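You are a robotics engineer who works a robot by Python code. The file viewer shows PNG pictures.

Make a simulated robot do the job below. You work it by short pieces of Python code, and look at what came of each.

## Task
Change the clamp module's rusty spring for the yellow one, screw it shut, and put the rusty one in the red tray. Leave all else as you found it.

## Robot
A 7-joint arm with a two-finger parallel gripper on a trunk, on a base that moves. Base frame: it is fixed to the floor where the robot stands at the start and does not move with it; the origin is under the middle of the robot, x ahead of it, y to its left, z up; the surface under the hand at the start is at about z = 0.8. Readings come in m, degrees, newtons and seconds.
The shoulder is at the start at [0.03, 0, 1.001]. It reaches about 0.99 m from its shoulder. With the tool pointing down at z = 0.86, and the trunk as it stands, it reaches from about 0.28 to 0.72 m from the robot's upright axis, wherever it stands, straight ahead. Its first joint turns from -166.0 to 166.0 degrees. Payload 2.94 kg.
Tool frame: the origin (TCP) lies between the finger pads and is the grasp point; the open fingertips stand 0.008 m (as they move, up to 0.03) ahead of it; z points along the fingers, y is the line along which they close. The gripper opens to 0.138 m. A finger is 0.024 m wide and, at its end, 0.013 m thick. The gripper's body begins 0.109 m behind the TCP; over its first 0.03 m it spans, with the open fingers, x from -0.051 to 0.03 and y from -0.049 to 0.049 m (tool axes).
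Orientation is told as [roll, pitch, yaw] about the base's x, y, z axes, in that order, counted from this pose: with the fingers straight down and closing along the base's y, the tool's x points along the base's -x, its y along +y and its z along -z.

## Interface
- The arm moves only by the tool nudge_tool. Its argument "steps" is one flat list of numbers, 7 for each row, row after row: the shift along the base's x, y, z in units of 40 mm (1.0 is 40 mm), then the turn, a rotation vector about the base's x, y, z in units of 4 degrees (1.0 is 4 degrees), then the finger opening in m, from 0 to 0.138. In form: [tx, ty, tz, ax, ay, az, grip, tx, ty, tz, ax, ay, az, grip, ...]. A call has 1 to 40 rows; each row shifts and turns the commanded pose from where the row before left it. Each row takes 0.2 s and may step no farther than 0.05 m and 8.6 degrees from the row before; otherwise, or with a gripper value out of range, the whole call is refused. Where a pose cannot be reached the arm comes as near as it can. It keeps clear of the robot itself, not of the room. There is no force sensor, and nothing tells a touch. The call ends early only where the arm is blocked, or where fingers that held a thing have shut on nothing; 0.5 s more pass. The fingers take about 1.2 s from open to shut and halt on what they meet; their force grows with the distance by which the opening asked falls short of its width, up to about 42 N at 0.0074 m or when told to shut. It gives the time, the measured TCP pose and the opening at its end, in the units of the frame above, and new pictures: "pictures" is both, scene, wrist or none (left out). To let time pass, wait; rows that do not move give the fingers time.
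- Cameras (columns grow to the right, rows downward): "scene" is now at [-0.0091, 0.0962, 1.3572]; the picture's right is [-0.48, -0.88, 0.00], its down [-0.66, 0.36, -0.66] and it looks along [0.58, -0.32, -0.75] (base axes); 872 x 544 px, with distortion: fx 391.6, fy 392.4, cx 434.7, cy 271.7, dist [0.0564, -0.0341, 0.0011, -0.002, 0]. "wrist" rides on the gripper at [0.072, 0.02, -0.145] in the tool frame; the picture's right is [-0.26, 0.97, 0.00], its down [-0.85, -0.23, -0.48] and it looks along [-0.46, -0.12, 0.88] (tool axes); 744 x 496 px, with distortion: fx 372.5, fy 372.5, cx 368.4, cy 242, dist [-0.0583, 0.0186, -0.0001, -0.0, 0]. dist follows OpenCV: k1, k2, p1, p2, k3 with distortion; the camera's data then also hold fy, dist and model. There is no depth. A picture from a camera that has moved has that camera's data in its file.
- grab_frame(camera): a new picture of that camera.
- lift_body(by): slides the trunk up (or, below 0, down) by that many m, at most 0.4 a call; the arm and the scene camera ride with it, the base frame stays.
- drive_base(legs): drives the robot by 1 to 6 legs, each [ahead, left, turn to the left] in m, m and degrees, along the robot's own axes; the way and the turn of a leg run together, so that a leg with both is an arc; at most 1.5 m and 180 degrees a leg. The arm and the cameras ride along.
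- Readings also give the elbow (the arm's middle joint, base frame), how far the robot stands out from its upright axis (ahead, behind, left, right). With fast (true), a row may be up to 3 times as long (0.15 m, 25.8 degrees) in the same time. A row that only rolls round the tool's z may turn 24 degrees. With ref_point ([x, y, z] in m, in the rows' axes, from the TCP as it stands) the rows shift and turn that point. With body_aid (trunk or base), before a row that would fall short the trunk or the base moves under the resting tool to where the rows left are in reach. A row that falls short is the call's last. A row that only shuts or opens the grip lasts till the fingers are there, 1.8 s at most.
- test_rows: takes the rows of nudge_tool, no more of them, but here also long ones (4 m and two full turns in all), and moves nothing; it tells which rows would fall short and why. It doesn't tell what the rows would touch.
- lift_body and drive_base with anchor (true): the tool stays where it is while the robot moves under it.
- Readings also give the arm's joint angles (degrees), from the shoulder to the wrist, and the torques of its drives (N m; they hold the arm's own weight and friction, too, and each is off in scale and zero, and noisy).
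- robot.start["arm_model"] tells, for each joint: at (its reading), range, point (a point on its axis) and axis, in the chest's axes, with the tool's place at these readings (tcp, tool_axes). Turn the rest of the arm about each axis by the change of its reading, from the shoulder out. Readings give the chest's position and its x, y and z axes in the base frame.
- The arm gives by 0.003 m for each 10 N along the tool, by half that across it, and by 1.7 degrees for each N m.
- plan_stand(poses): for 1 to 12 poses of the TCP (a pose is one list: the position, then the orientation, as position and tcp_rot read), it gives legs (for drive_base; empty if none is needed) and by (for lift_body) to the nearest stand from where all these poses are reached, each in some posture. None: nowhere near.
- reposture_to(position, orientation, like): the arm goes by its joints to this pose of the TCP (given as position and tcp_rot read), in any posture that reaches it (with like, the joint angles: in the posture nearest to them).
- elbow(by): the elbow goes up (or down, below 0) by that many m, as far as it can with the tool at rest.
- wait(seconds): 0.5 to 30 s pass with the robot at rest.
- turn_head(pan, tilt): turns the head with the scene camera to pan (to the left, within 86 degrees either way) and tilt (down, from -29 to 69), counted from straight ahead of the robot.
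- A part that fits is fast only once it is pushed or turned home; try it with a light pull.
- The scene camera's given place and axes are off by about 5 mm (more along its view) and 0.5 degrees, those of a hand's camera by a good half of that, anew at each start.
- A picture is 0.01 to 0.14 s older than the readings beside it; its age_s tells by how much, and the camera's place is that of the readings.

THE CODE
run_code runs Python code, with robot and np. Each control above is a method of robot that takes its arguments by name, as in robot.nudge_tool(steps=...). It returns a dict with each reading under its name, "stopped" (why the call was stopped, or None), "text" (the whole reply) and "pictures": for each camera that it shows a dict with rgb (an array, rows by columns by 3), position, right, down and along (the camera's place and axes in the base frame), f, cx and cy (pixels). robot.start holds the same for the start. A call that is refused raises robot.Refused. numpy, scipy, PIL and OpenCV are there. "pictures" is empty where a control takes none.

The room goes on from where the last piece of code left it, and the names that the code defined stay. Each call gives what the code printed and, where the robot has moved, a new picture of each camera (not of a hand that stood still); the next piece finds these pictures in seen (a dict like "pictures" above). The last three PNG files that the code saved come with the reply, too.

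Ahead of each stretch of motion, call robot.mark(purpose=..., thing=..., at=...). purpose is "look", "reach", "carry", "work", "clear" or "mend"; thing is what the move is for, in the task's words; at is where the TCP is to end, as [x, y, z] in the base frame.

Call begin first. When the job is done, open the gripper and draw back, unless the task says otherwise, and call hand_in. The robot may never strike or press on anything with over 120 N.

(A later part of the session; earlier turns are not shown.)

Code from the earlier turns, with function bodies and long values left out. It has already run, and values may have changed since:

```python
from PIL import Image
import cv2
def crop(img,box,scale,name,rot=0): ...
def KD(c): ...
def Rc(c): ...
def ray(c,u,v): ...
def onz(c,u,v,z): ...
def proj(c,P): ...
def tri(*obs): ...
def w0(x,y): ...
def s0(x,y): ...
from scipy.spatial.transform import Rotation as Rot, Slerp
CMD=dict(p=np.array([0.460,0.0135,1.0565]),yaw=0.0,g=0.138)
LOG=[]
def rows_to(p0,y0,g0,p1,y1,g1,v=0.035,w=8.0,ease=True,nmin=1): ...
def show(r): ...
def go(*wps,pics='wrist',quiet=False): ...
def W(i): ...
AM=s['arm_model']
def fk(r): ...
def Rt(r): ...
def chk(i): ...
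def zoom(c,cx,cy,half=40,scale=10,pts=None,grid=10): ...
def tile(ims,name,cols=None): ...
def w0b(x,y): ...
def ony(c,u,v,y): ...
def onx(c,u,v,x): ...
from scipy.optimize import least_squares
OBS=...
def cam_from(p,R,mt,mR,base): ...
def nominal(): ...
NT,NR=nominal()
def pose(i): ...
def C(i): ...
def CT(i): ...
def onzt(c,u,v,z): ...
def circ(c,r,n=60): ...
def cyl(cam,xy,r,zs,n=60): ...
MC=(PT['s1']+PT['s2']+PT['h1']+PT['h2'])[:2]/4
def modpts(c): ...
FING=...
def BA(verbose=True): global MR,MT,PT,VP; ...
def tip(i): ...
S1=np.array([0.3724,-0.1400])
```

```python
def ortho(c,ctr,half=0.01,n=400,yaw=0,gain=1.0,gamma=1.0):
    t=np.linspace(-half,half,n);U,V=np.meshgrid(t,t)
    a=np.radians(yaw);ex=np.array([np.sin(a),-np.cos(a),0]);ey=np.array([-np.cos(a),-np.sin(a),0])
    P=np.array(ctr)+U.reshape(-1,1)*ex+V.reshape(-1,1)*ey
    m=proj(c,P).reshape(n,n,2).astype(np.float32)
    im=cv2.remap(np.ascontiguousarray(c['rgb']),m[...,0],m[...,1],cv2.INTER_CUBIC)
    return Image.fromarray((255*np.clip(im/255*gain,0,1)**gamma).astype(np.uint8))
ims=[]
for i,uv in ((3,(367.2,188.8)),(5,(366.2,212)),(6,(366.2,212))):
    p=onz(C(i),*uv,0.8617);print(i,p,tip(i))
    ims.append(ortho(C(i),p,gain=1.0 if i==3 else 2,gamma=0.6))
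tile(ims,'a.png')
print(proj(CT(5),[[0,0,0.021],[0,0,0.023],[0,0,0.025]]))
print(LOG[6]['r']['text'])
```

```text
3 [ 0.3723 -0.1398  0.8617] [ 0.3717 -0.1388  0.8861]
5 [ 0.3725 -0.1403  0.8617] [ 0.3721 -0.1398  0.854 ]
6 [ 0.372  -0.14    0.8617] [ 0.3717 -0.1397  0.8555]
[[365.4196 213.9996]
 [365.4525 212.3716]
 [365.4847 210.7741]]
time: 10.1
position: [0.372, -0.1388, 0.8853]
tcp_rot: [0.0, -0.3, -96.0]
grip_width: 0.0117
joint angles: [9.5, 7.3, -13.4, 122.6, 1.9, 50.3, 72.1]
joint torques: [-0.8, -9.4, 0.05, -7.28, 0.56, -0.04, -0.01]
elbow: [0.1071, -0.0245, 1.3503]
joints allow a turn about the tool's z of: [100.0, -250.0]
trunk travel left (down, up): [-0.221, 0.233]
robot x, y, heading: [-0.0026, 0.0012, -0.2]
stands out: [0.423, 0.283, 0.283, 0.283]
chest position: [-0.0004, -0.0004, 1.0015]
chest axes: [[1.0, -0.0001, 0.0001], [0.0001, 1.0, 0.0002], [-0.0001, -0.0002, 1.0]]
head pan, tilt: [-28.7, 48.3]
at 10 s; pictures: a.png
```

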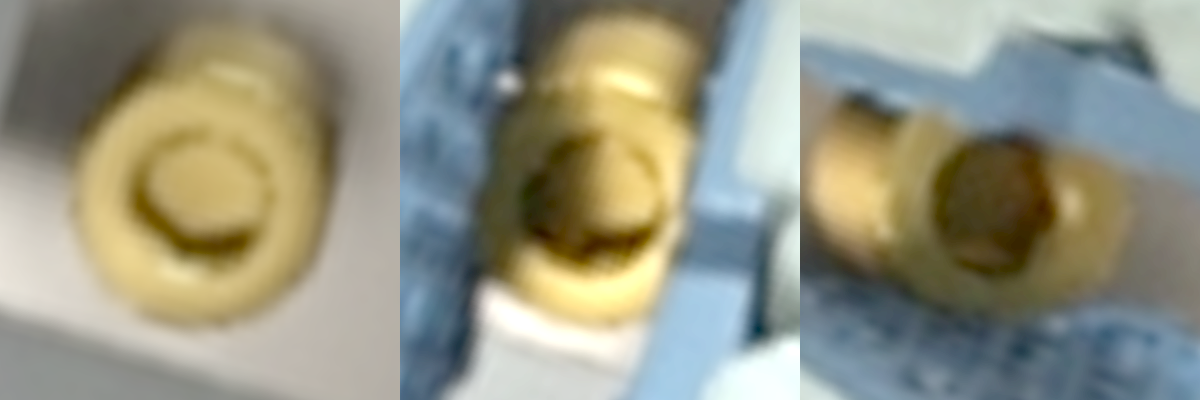

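```python
try:
    r=go(dict(yaw=146,d=[0,0,0.001],w=22))
except robot.Refused as e:
    print('refused',e)
    r=go(dict(yaw=146,w=22))
print(r['text'])
tile([zoom(W(6),365,205,(55,55),7),zoom(W(7),365,205,(55,55),7)],'a.png')
```

```text
# 7 t 12.8 pos [0.3721, -0.1407, 0.8861] rot [0.2, 0.2, 146.3] g 0.0117 stop None
  cmd [ 0.3724 -0.14    0.8853] 146.0 j [27.2, 7.0, 5.5, 122.6, -1.1, 50.3, -167.3] tq [-1.35, -8.84, 0.88, -5.96, 0.66, 0.4, -0.01] chest [-0.0005, -0.0004, 1.0015]
time: 12.8
position: [0.3721, -0.1407, 0.8861]
tcp_rot: [0.2, 0.2, 146.3]
grip_width: 0.0117
joint angles: [27.2, 7.0, 5.5, 122.6, -1.1, 50.3, -167.3]
joint torques: [-1.35, -8.84, 0.88, -5.96, 0.66, 0.4, -0.01]
elbow: [0.0986, -0.0332, 1.3528]
joints allow a turn about the tool's z of: [340.0, 0.0]
trunk travel left (down, up): [-0.221, 0.233]
robot x, y, heading: [-0.0026, 0.0012, -0.2]
stands out: [0.443, 0.283, 0.283, 0.283]
chest position: [-0.0005, -0.0004, 1.0015]
chest axes: [[1.0, 0.0, 0.0003], [0.0, 1.0, 0.0002], [-0.0003, -0.0002, 1.0]]
head pan, tilt: [-28.7, 48.3]
at 13 s; pictures: scene, wrist, a.png
```

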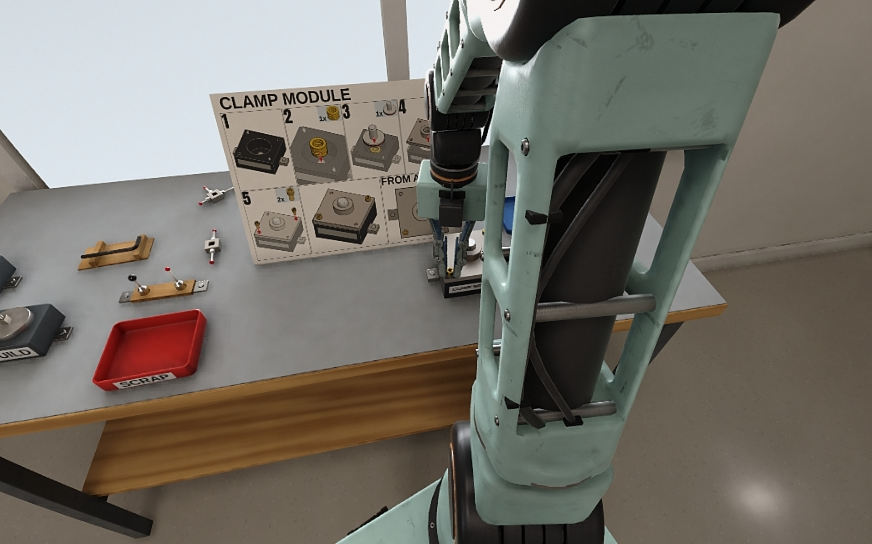

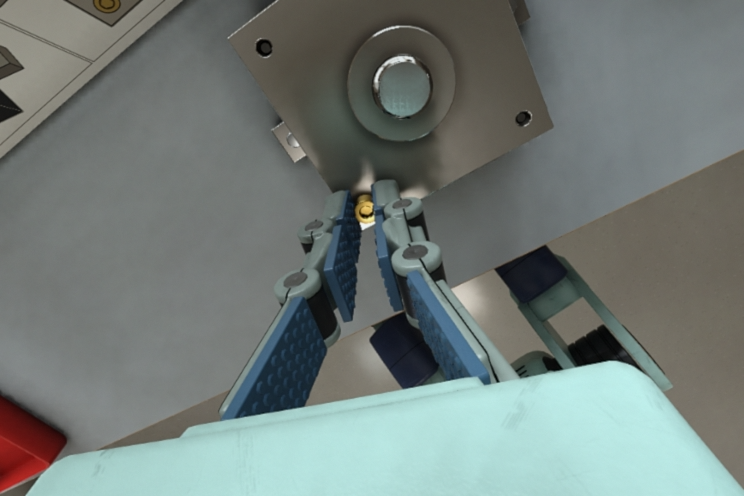

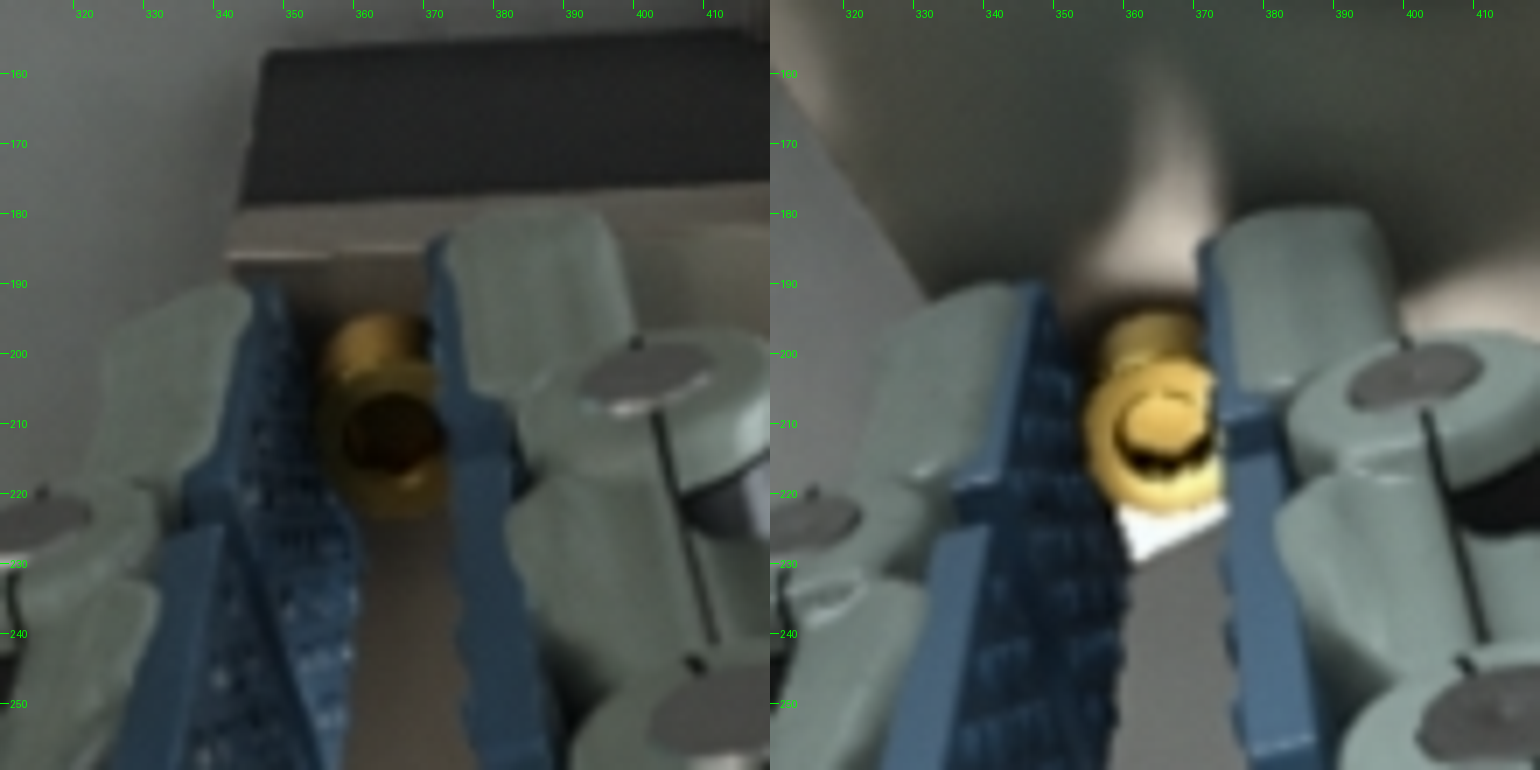

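```python
r=go(dict(g=0.022),dict(yaw=-186,w=23))
r=go(dict(g=0.0),dict(yaw=146,d=[0,0,0.0015],w=23))
tile([zoom(W(i),365,205,(35,40),7) for i in (5,8,7,9)],'a.png')
for i in (5,7,8,9): print(i,tip(i))
```

```text
# 8 t 17.1 pos [0.3724, -0.1394, 0.8858] rot [0.0, -0.1, 173.9] g 0.0214 stop None
  cmd [ 0.3724 -0.14    0.8853] -186.0 j [0.9, 7.6, -22.6, 122.4, 3.8, 50.7, 160.3] tq [-0.49, -9.07, -1.22, -7.19, 0.07, -0.08, 0.02] chest [-0.0003, -0.0003, 1.0015]
# 9 t 21.3 pos [0.3718, -0.1397, 0.8853] rot [0.2, -0.1, 146.2] g 0.0133 stop None
  cmd [ 0.3724 -0.14    0.8868] 146.0 j [25.7, 7.0, 3.8, 122.4, -0.7, 50.7, -167.8] tq [-0.89, -11.27, 0.67, -7.88, 0.54, -0.13, 0.03] chest [-0.0003, -0.0005, 1.0015]
5 [ 0.3721 -0.1398  0.854 ]
7 [ 0.3723 -0.1403  0.8558]
8 [ 0.3724 -0.1389  0.856 ]
9 [ 0.3718 -0.1399  0.8564]
at 21 s; pictures: scene, wrist, a.png
```

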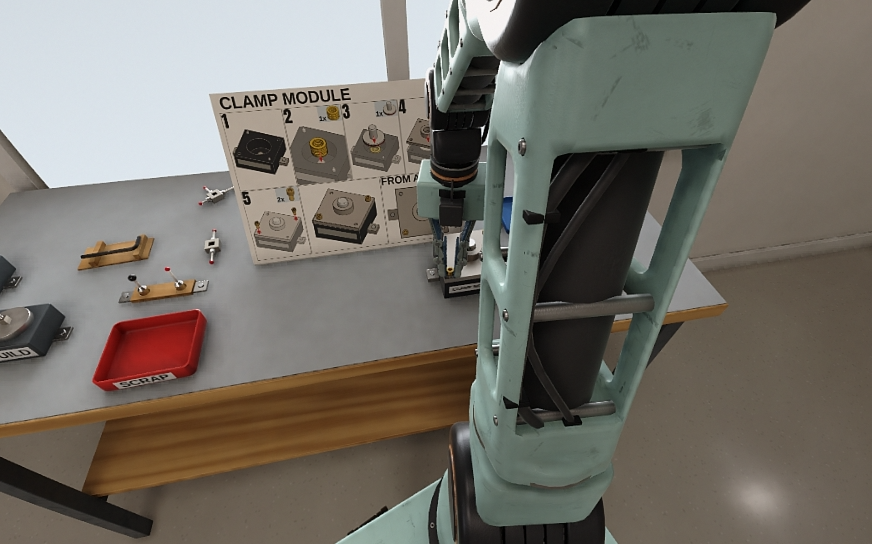

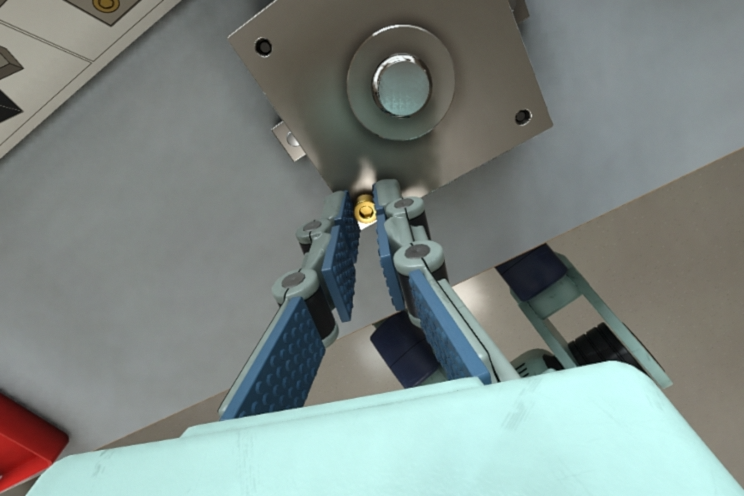

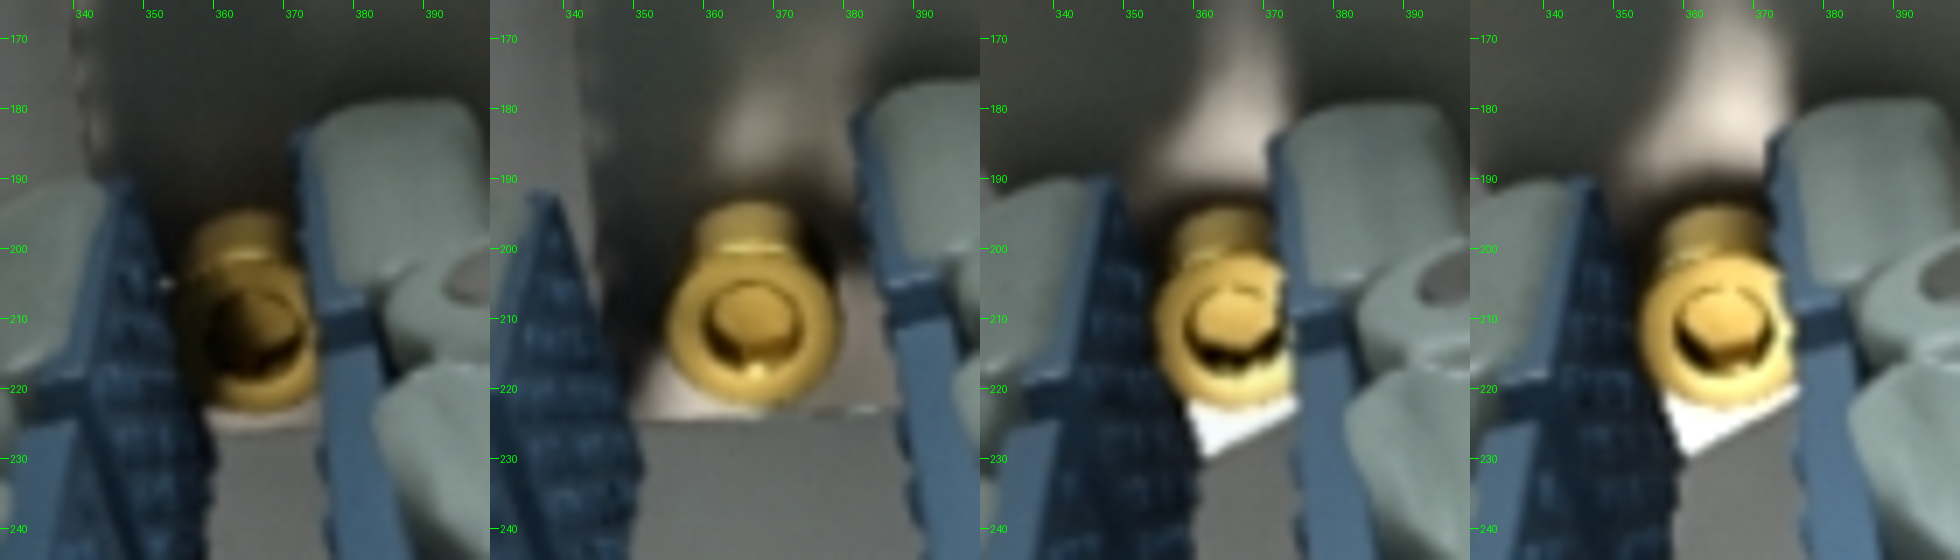

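```python
ims=[]
for i,uv in ((3,(367.2,188.8)),(5,(366.0,212)),(6,(365.8,212)),(7,(366.2,211.5)),(8,(367.0,211.2)),(9,(365.8,211.5))):
    p=onz(C(i),*uv,0.8617);print(i,p,tip(i))
    ims.append(ortho(C(i),p,half=0.008,n=480,gain=2 if i in(5,6) else 1,gamma=1))
tile(ims,'a.png',3)
zoom(seen['scene'],452,268,(35,30),14).save('b.png')
```

```text
3 [ 0.3723 -0.1398  0.8617] [ 0.3717 -0.1388  0.8861]
5 [ 0.3725 -0.1402  0.8617] [ 0.3721 -0.1398  0.854 ]
6 [ 0.3718 -0.1399  0.8617] [ 0.3717 -0.1397  0.8555]
7 [ 0.372  -0.1405  0.8617] [ 0.3723 -0.1403  0.8558]
8 [ 0.3722 -0.1396  0.8617] [ 0.3724 -0.1389  0.856 ]
9 [ 0.3715 -0.1398  0.8617] [ 0.3718 -0.1399  0.8564]
at 21 s; pictures: a.png, b.png
```

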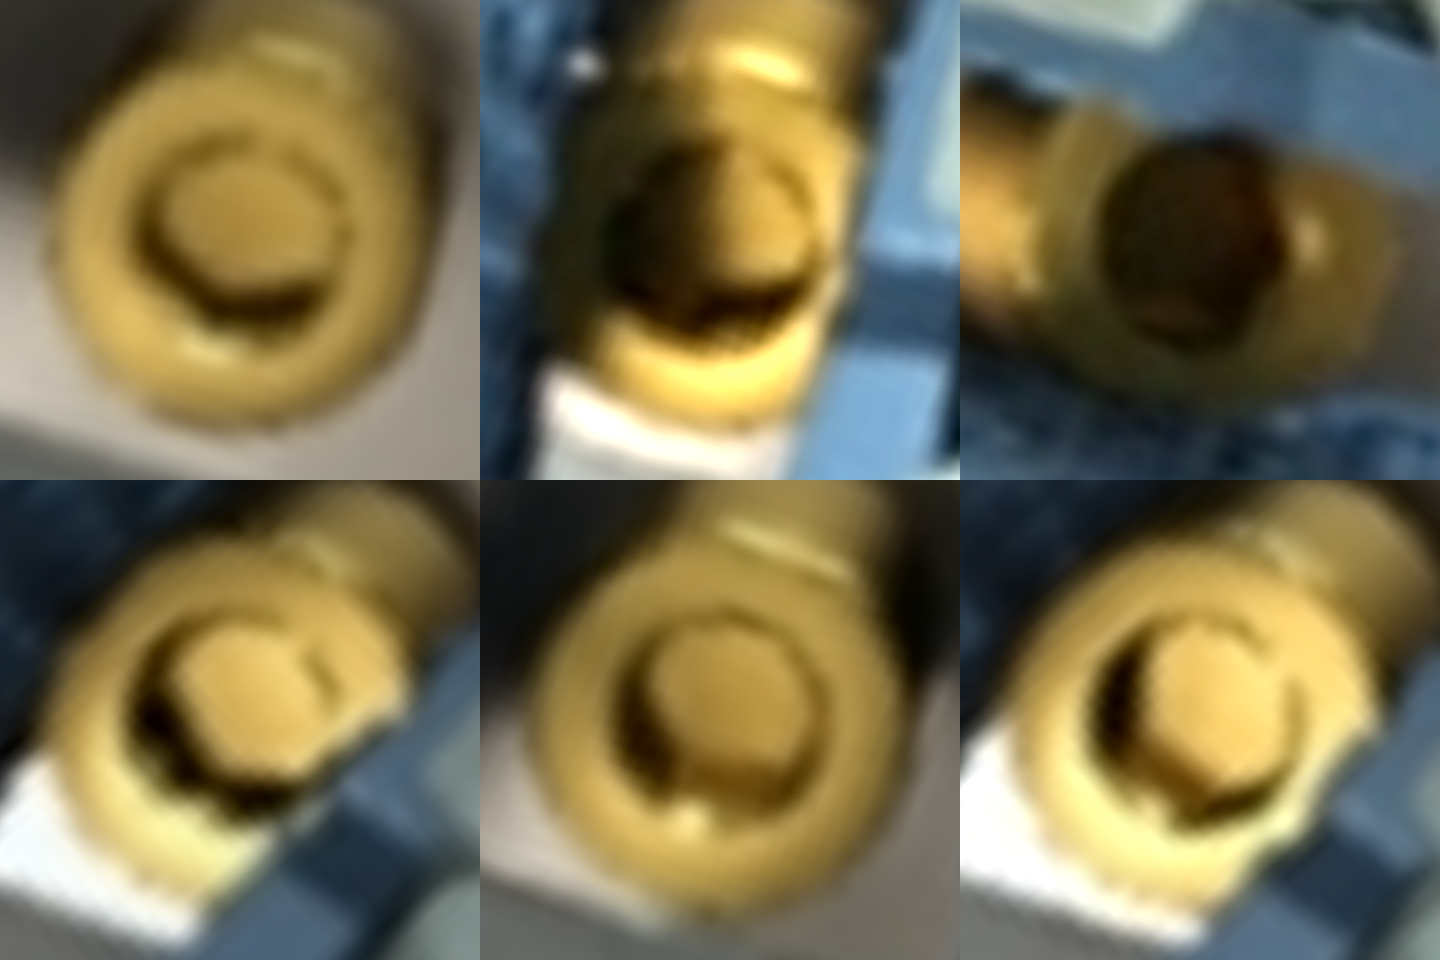

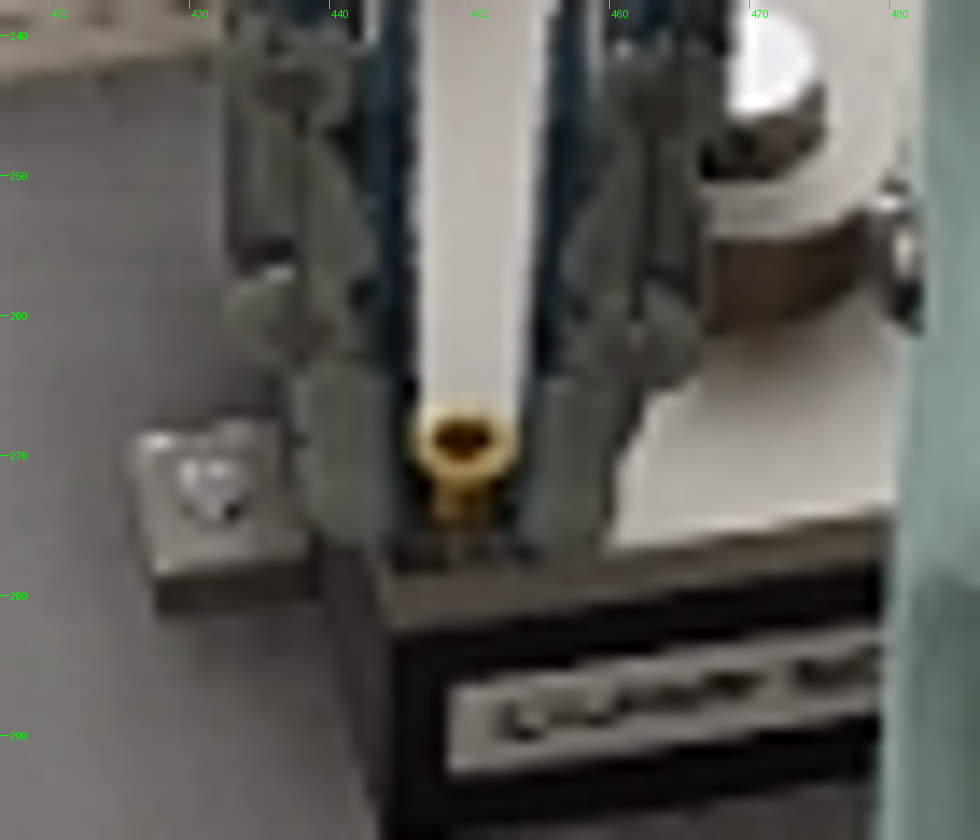

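```python
def jac(r):
    q=np.array(r['joint angles'])-AM['at']
    R=np.eye(3);t=np.zeros(3);ax=[];ps=[]
    for i in range(7):
        a=np.array(AM['axis'][i]);a/=np.linalg.norm(a);p=np.array(AM['point'][i])
        ax.append(R@a);ps.append(R@p+t)
        Ri=Rot.from_rotvec(a*np.radians(q[i])).as_matrix()
        t=t+R@(p-Ri@p);R=R@Ri
    e=R@(np.array(AM['tcp'])+[0,0,-0.03])+t
    return np.array([np.cross(a,e-p) for a,p in zip(ax,ps)]),np.array(ax),np.array(ps),e
def gfeat(r):
    J,ax,ps,e=jac(r);z=np.array([0,0,1.])
    cols=[]
    for pt,n in ((ps[3],3),(ps[4],4),(ps[5],5),(e,7)):
        cols.append([np.cross(ax[i],pt-ps[i])@z if i<n else 0 for i in range(7)])
    return np.c_[np.array(cols).T,np.eye(7)]
FREE=[0,1,2,3,4,8]
def force(r):
    A=np.vstack([gfeat(LOG[i]['r']) for i in FREE]);b=np.concatenate([LOG[i]['r']['joint torques'] for i in FREE])
    reg=np.diag([.002]*4+[.3]*7)
    w=np.linalg.lstsq(np.vstack([A,reg]),np.r_[b,np.zeros(11)],rcond=None)[0]
    d=np.array(r['joint torques'])-gfeat(r)@w
    sg=np.array([.35,.5,.3,.3,.06,.06,.05])
    return np.linalg.lstsq(jac(r)[0]/sg[:,None],d/sg,rcond=None)[0].round(1)   # force the hand exerts
for i in range(len(LOG)): print(i,force(LOG[i]['r']))
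r=go(dict(g=0.022),dict(yaw=-186,z=0.8857,w=23))
FREE.append(len(LOG)-1)
r=go(dict(g=0.0),dict(yaw=146,z=0.8885,w=23),pics='both')
print(force(r),tip(r))
tile([zoom(W(i),365,205,(35,40),7) for i in (10,11)]+[zoom(r['pictures']['scene'],452,268,(17,20),14)],'a.png')
```

```text
0 [-0.1  0.1  0.2]
1 [-0.1 -0.  -0.1]
2 [ 0.1 -0.1 -0.4]
3 [ 0.1 -0.2 -0.8]
4 [-0.1 -0.1  1. ]
5 [0.5 1.5 0.6]
6 [0.8 2.1 0.2]
7 [-0.4  3.2 -1.3]
8 [0.1 0.2 0. ]
9 [0.9 2.1 3. ]
# 10 t 25.4 pos [0.372, -0.1379, 0.8854] rot [-0.1, 0.0, 173.8] g 0.0217 stop None
  cmd [ 0.3724 -0.14    0.8857] -186.0 j [-0.2, 7.6, -23.7, 122.5, 3.9, 50.7, 160.4] tq [0.05, -8.84, -1.2, -7.36, 0.06, -0.15, -0.03] chest [-0.0004, -0.0003, 1.0015]
# 11 t 29.7 pos [0.372, -0.1412, 0.8866] rot [0.3, 0.0, 146.4] g 0.013 stop None
  cmd [ 0.3724 -0.14    0.8885] 146.0 j [24.9, 6.8, 3.0, 122.5, -0.8, 50.6, -167.8] tq [-1.23, -11.6, 0.93, -8.95, 0.73, -0.1, -0.04] chest [-0.0002, -0.0006, 1.0015]
[1.2 2.9 5.8] [ 0.3722 -0.1406  0.8575]
at 30 s; pictures: scene, wrist, a.png
```

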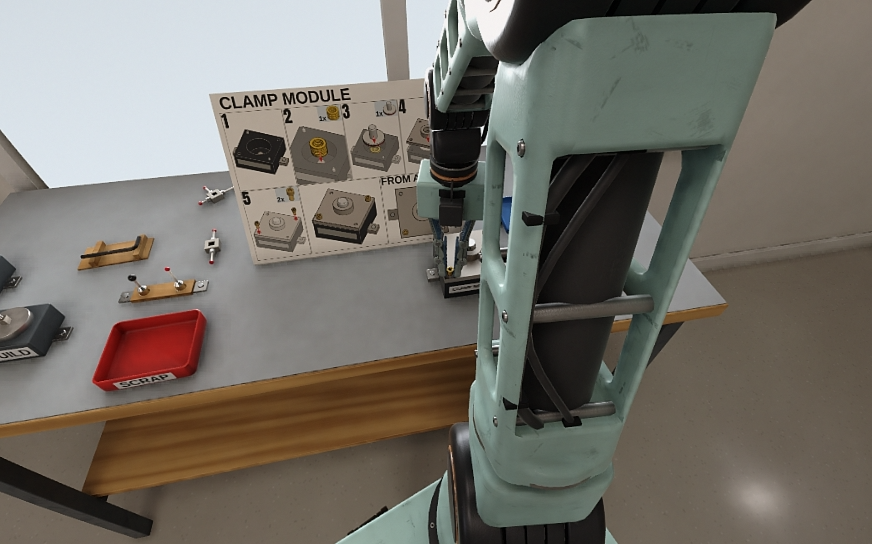

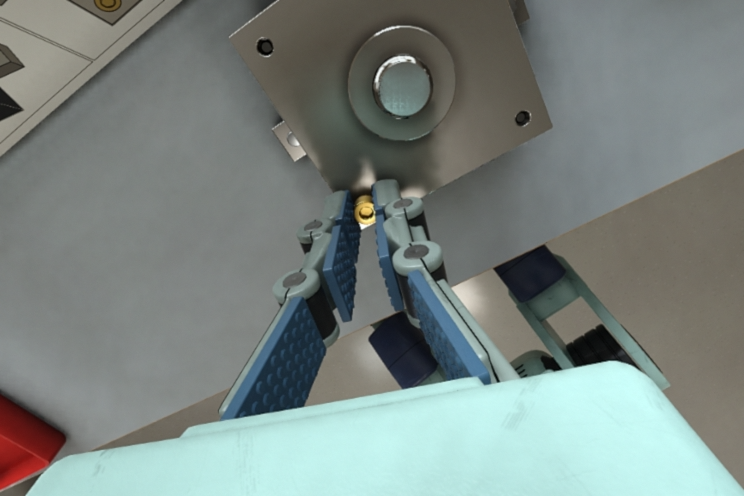

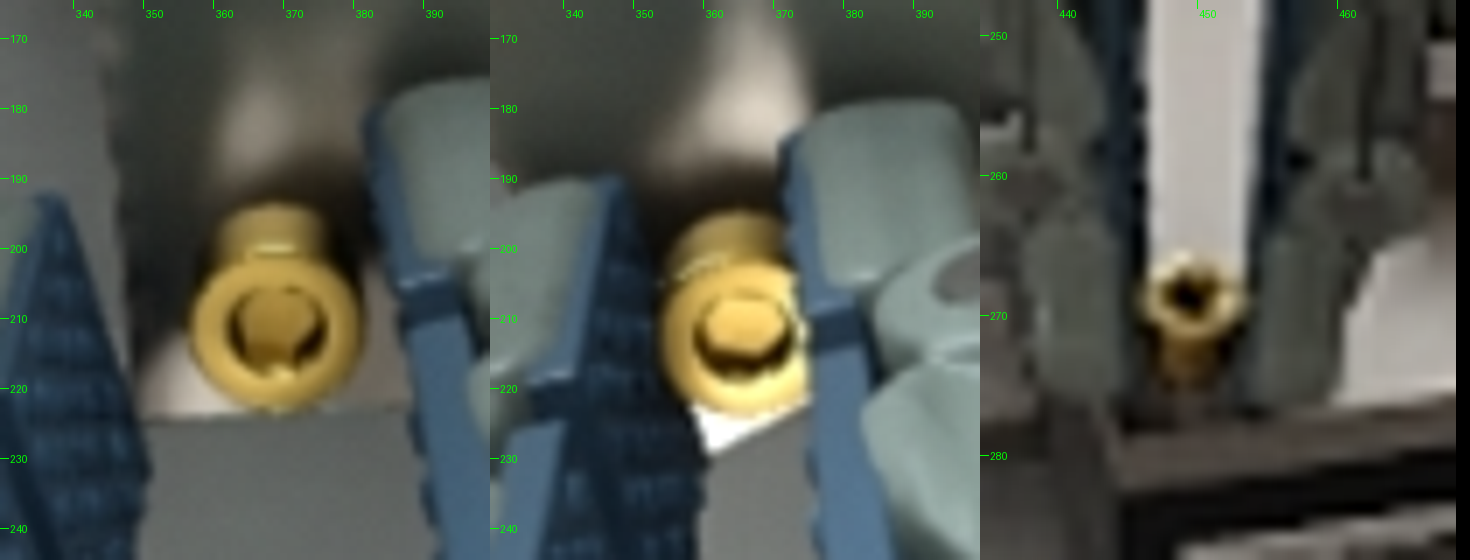

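```python
S1=np.array([0.3722,-0.1404])
r=go(dict(g=0.022),dict(p=[*S1,0.8868],yaw=-186,w=23))
FREE.append(len(LOG)-1)
r=go(dict(g=0.0),dict(yaw=146,z=0.8896,w=23),pics='both')
print(force(r),tip(r))
tile([zoom(W(i),365,205,(35,40),7) for i in (12,13)]+[zoom(r['pictures']['scene'],452,268,(17,20),14)],'a.png')
```

```text
# 12 t 33.8 pos [0.374, -0.1395, 0.8855] rot [-0.2, 0.0, 174.3] g 0.0224 stop None
  cmd [ 0.3722 -0.1404  0.8868] -186.0 j [-0.1, 7.6, -23.9, 122.3, 4.2, 50.9, 159.4] tq [-0.53, -9.66, -1.13, -6.88, -0.06, -0.03, -0.05] chest [-0.0003, -0.0003, 1.0015]
# 13 t 38.0 pos [0.3724, -0.1401, 0.8872] rot [-0.1, 0.1, 146.3] g 0.0133 stop None
  cmd [ 0.3722 -0.1404  0.8896] 146.0 j [24.3, 6.6, 2.1, 122.5, -0.2, 50.6, -168.4] tq [-1.05, -12.94, 0.71, -8.77, 0.53, 0.38, -0.01] chest [0.0001, -0.0007, 1.0015]
[-0.6  2.8  8.6] [ 0.3729 -0.1397  0.8577]
at 38 s; pictures: scene, wrist, a.png
```

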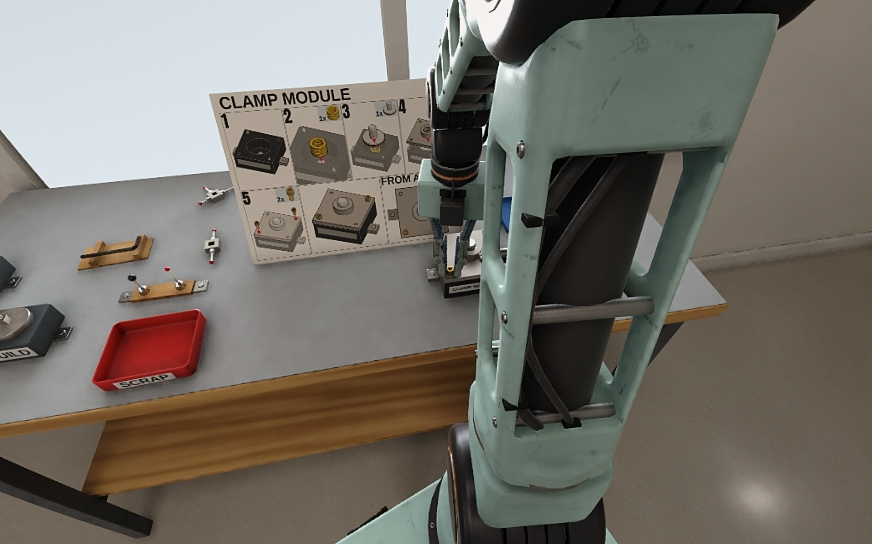

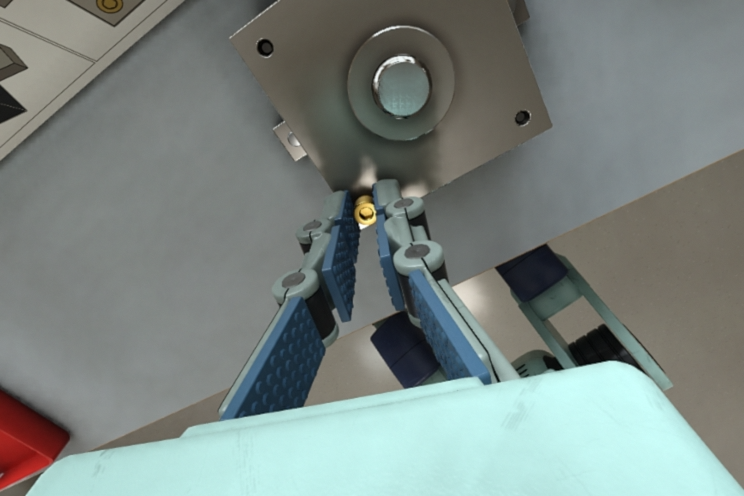

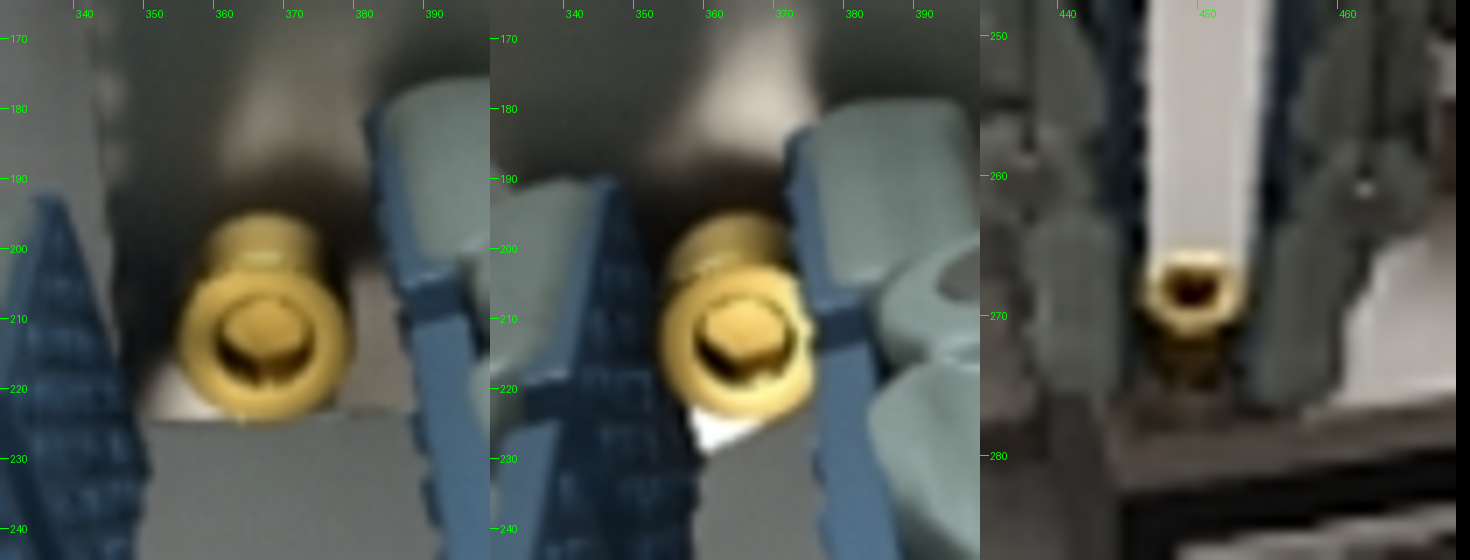

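```python
NS1=4
def stroke_out(xy,z0,dz=0.0025,y0=-186,y1=146):
    r=go(dict(g=0.022),dict(p=[*xy,z0],yaw=y0,w=23),quiet=True)
    if r['stopped']: return r,None
    FREE.append(len(LOG)-1);t0=tip(r)
    r=go(dict(g=0.0),dict(yaw=y1,z=z0+dz,w=23),pics='both',quiet=True)
    f=force(r);print(len(LOG)-1,'F',f,'tip',t0,tip(r),'g',r['grip_width'],'j',r['joint angles'],r['stopped'])
    return r,f
z0=0.888
for k in range(2):
    r,f=stroke_out(S1,z0);NS1+=1;z0+=0.001
    if r['stopped'] or f[2]<2.0: break
n=len(LOG)
tile([zoom(W(i),365,205,(35,40),7) for i in (n-2,n-1)]+[zoom(r['pictures']['scene'],452,268,(17,20),14)],'a.png')
```

```text
15 F [ 0.3 -0.1 -0.6] tip [ 0.3726 -0.1399  0.8575] [ 0.3718 -0.1397  0.8617] g 0.0128 j [23.8, 6.5, 1.7, 122.1, -0.3, 51.6, -168.0] None
at 46 s; pictures: scene, wrist, a.png
```

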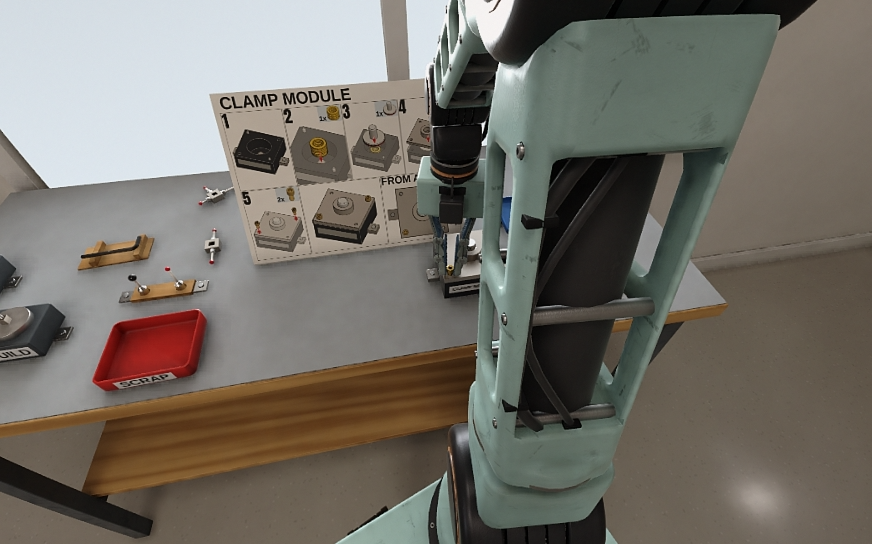

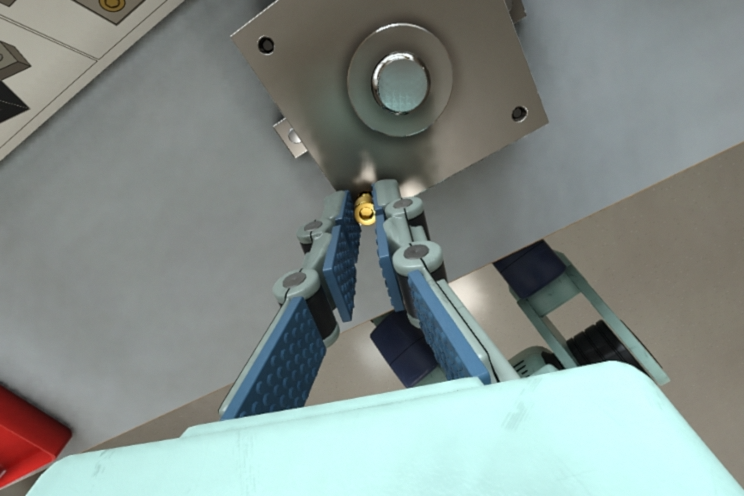

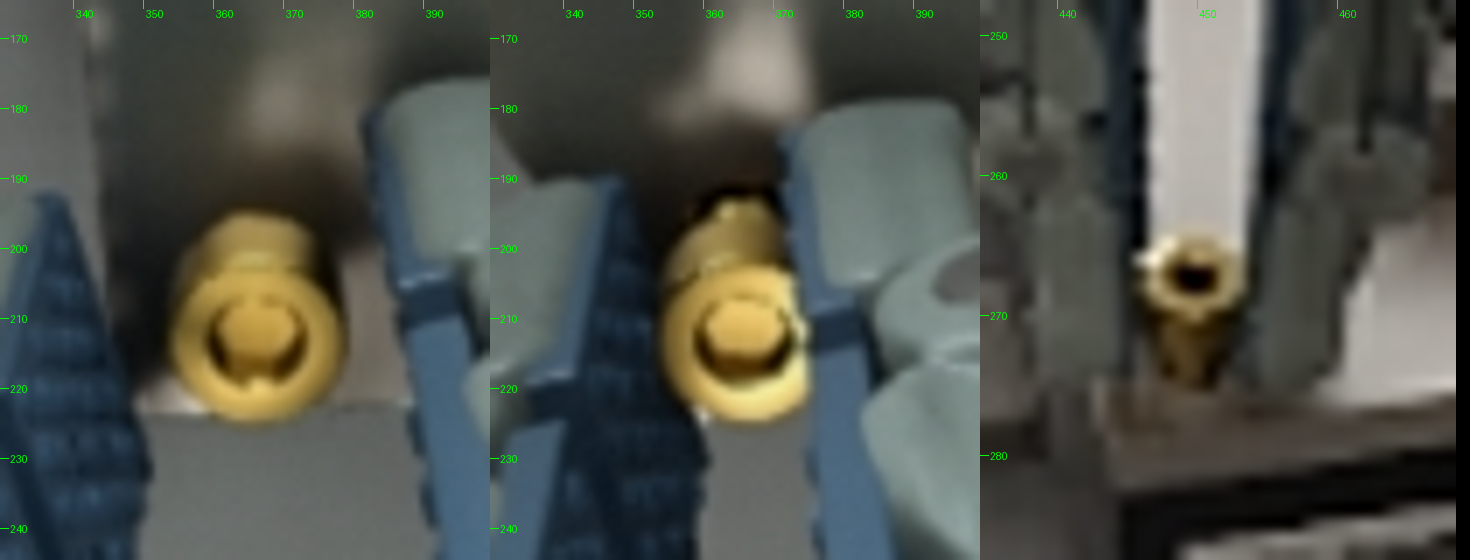

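```python
H1,e=tri((C(0),4.5,129.3),(C(3),694.8,104.2));print(H1,e)
robot.mark(purpose='carry',thing='near screw, to the wooden screw holder',at=[float(H1[0]),float(H1[1]),0.86])
r=go(dict(z=0.925,v=0.018),pics='both'); print(force(r))
zoom(r['pictures']['scene'],452,262,(25,25),14).save('a.png')
r=go(dict(p=[0.360,-0.19,0.945],yaw=90,w=16,ease=False),dict(p=[0.357,-0.29,0.94],yaw=20,w=16,ease=False),dict(p=[H1[0],H1[1],0.905],yaw=-18,w=14))
```

```text
[ 0.3581 -0.3551  0.8195] [0.00028033200389921136, 0.00028033200389927635]
# 16 t 47.3 pos [0.3728, -0.1397, 0.9257] rot [0.1, -0.1, 146.1] g 0.0128 stop None
  cmd [ 0.3722 -0.1404  0.925 ] 146.0 j [23.8, 3.7, 1.7, 118.8, -0.2, 57.6, -168.0] tq [-0.42, -9.32, -0.69, -7.79, -0.01, -0.03, 0.05] chest [-0.0003, -0.0003, 1.0015]
[-0.2  0.   0.2]
Traceback (most recent call last):
  File "code21", line 6, in <module>
    r=go(dict(p=[0.360,-0.19,0.945],yaw=90,w=16,ease=False),dict(p=[0.357,-0.29,0.94],yaw=20,w=16,ease=False),dict(p=[H1[0],H1[1],0.905],yaw=-18,w=14))
  File "code5", line 28, in go
    r=robot.nudge_tool(steps=[float(x) for row in ch for x in row],**kw)
Refused: row 1 steps farther than a row can; nothing moved
at 47 s; pictures: scene, wrist, a.png
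```

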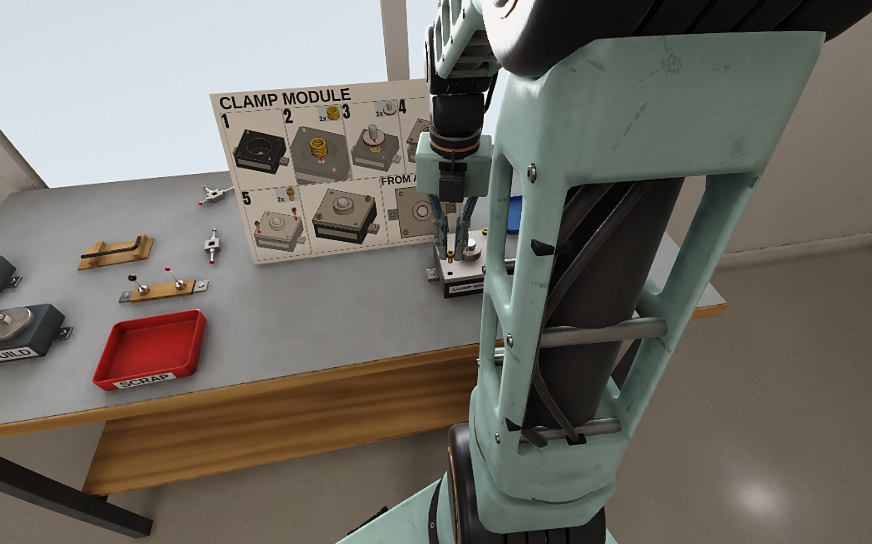

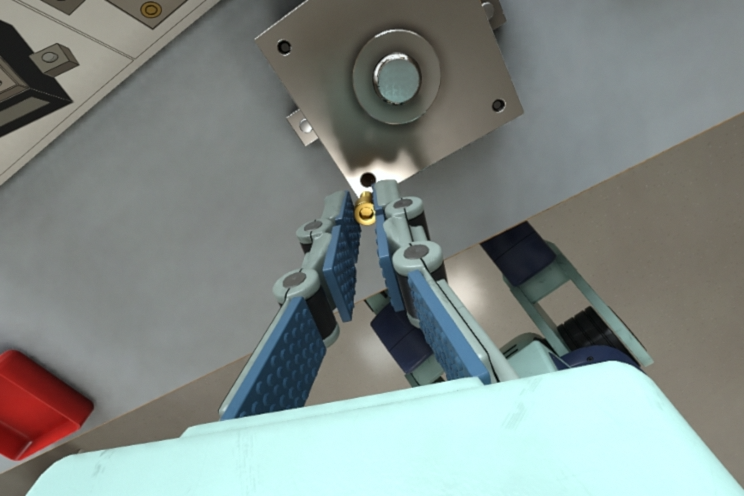

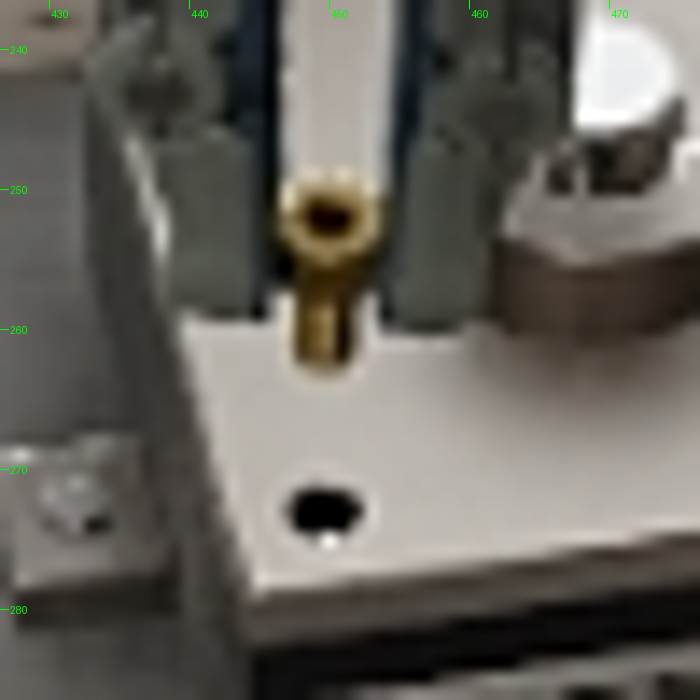

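```python
def fly(pts,yaw=None,g=None,v=0.035,w=8.4,rad=0.03,pics='wrist',gspan=(0.15,0.85),yspan=(0,1),quiet=False):
    """polyline with rounded corners, eased; yaw and grip change on the way"""
    P=[CMD['p'].copy()]+[np.array(p,float) for p in pts];Q=[P[0]]
    for a,b,c in zip(P,P[1:],P[2:]):
        l1,l2=np.linalg.norm(b-a),np.linalg.norm(c-b)
        A=b+(a-b)/l1*min(rad,l1*.5);B=b+(c-b)/l2*min(rad,l2*.5)
        Q+=[(1-t)**2*A+2*t*(1-t)*b+t*t*B for t in np.linspace(0,1,12)]
    Q=np.array(Q+[P[-1]]);S=np.r_[0,np.cumsum(np.linalg.norm(np.diff(Q,axis=0),axis=1))]
    y0,g0=CMD['yaw'],CMD['g'];y1=y0 if yaw is None else yaw;g1=g0 if g is None else g
    n=int(np.ceil(max(S[-1]/v,abs(y1-y0)/w/(yspan[1]-yspan[0]),2)))
    wt=np.r_[.33,.67,np.ones(n-2),.67,.33];cs=np.cumsum(wt)/wt.sum()
    fr=lambda c,sp:float(np.clip((c-sp[0])/(sp[1]-sp[0]),0,1))
    wps=[dict(p=[np.interp(c*S[-1],S,Q[:,k]) for k in range(3)],yaw=y0+(y1-y0)*fr(c,yspan),g=g0+(g1-g0)*fr(c,gspan),v=0.05,w=8.6) for c in cs]
    return go(*wps,pics=pics,quiet=quiet)
FREE.append(16)
r=fly([[0.362,-0.20,0.945],[0.358,-0.33,0.94],[H1[0],H1[1],0.895]],yaw=-18)
zoom(W(17),350,200,(120,70),6).save('a.png')
```

```text
# 17 t 52.1 pos [0.3589, -0.3551, 0.8939] rot [0.1, 0.0, -18.1] g 0.0128 stop None
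  cmd [ 0.3581 -0.3551  0.895 ] -18.0 j [31.1, 23.3, -20.4, 99.5, 9.4, 58.8, -36.8] tq [-0.7, -14.29, -2.37, -7.33, 0.1, -0.12, 0.02] chest [-0.0003, -0.0003, 1.0018]
at 52 s; pictures: scene, wrist, a.png
```

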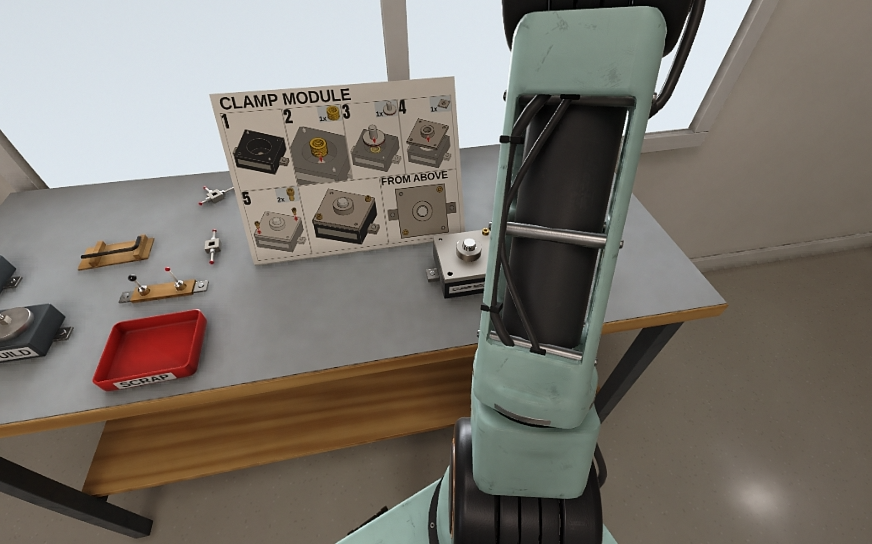

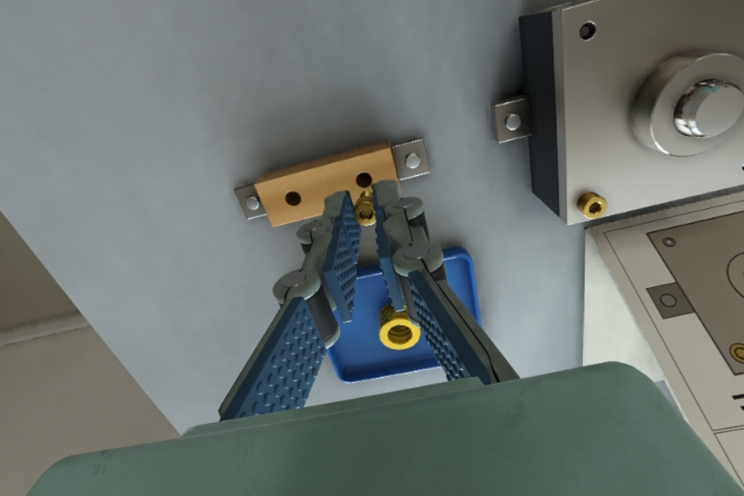

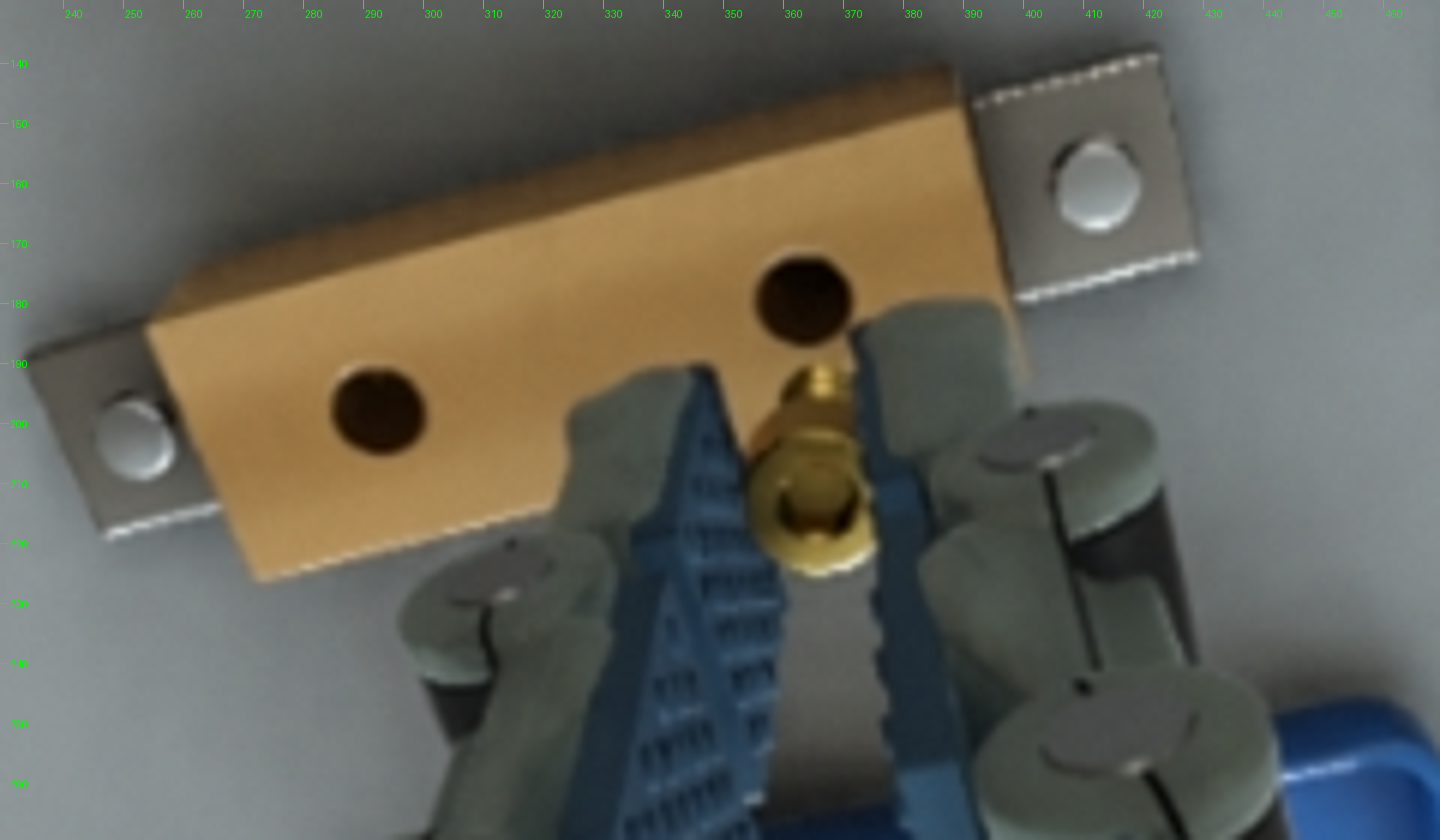

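```python
def blob(c,u,v,half=11,dark=True):
    g=c['rgb'].astype(float).mean(2);x0,y0=max(int(round(u))-half,0),max(int(round(v))-half,0)
    a=g[y0:int(round(v))+half+1,x0:int(round(u))+half+1];A=cv2.resize(a,None,fx=8,fy=8,interpolation=cv2.INTER_CUBIC)
    bg=np.median(np.r_[a[0],a[-1],a[:,0],a[:,-1]]);fg=np.percentile(a,4 if dark else 96)
    m=((A<(bg+fg)/2) if dark else (A>(bg+fg)/2)).astype(np.uint8)
    cs,_=cv2.findContours(m,cv2.RETR_EXTERNAL,cv2.CHAIN_APPROX_NONE)
    k=max(cs,key=lambda k:cv2.pointPolygonTest(k,((u-x0+.5)*8,(v-y0+.5)*8),True))
    (X,Y),(a1,a2),an=cv2.fitEllipse(k)
    return (round((X+.5)/8-.5+x0,2),round((Y+.5)/8-.5+y0,2))
OBS['H1']={0:blob(W(0),4.5,129.3,9),3:blob(W(3),694.8,104.2,13),17:blob(W(17),363.6,179.6)}
print(OBS['H1'],blob(W(17),292.6,198))
tile([zoom(W(17),*proj(C(17),PT[k])[0],25,8) for k in ('s2','h1','spr')]+[zoom(W(17),716,108,33,6)]+[zoom(W(16),*proj(C(16),PT[k])[0],25,8) for k in ('h1','h2','tab')]+[zoom(W(16),367,195,25,8)],'a.png',4)
crop(seen['scene']['rgb'],(330,70,470,250),7,'b.png')
```

```text
{0: (4.33, 129.55), 3: (694.28, 103.79), 17: (363.62, 179.77)} (292.71, 198.2)
at 52 s; pictures: a.png, b.png
```

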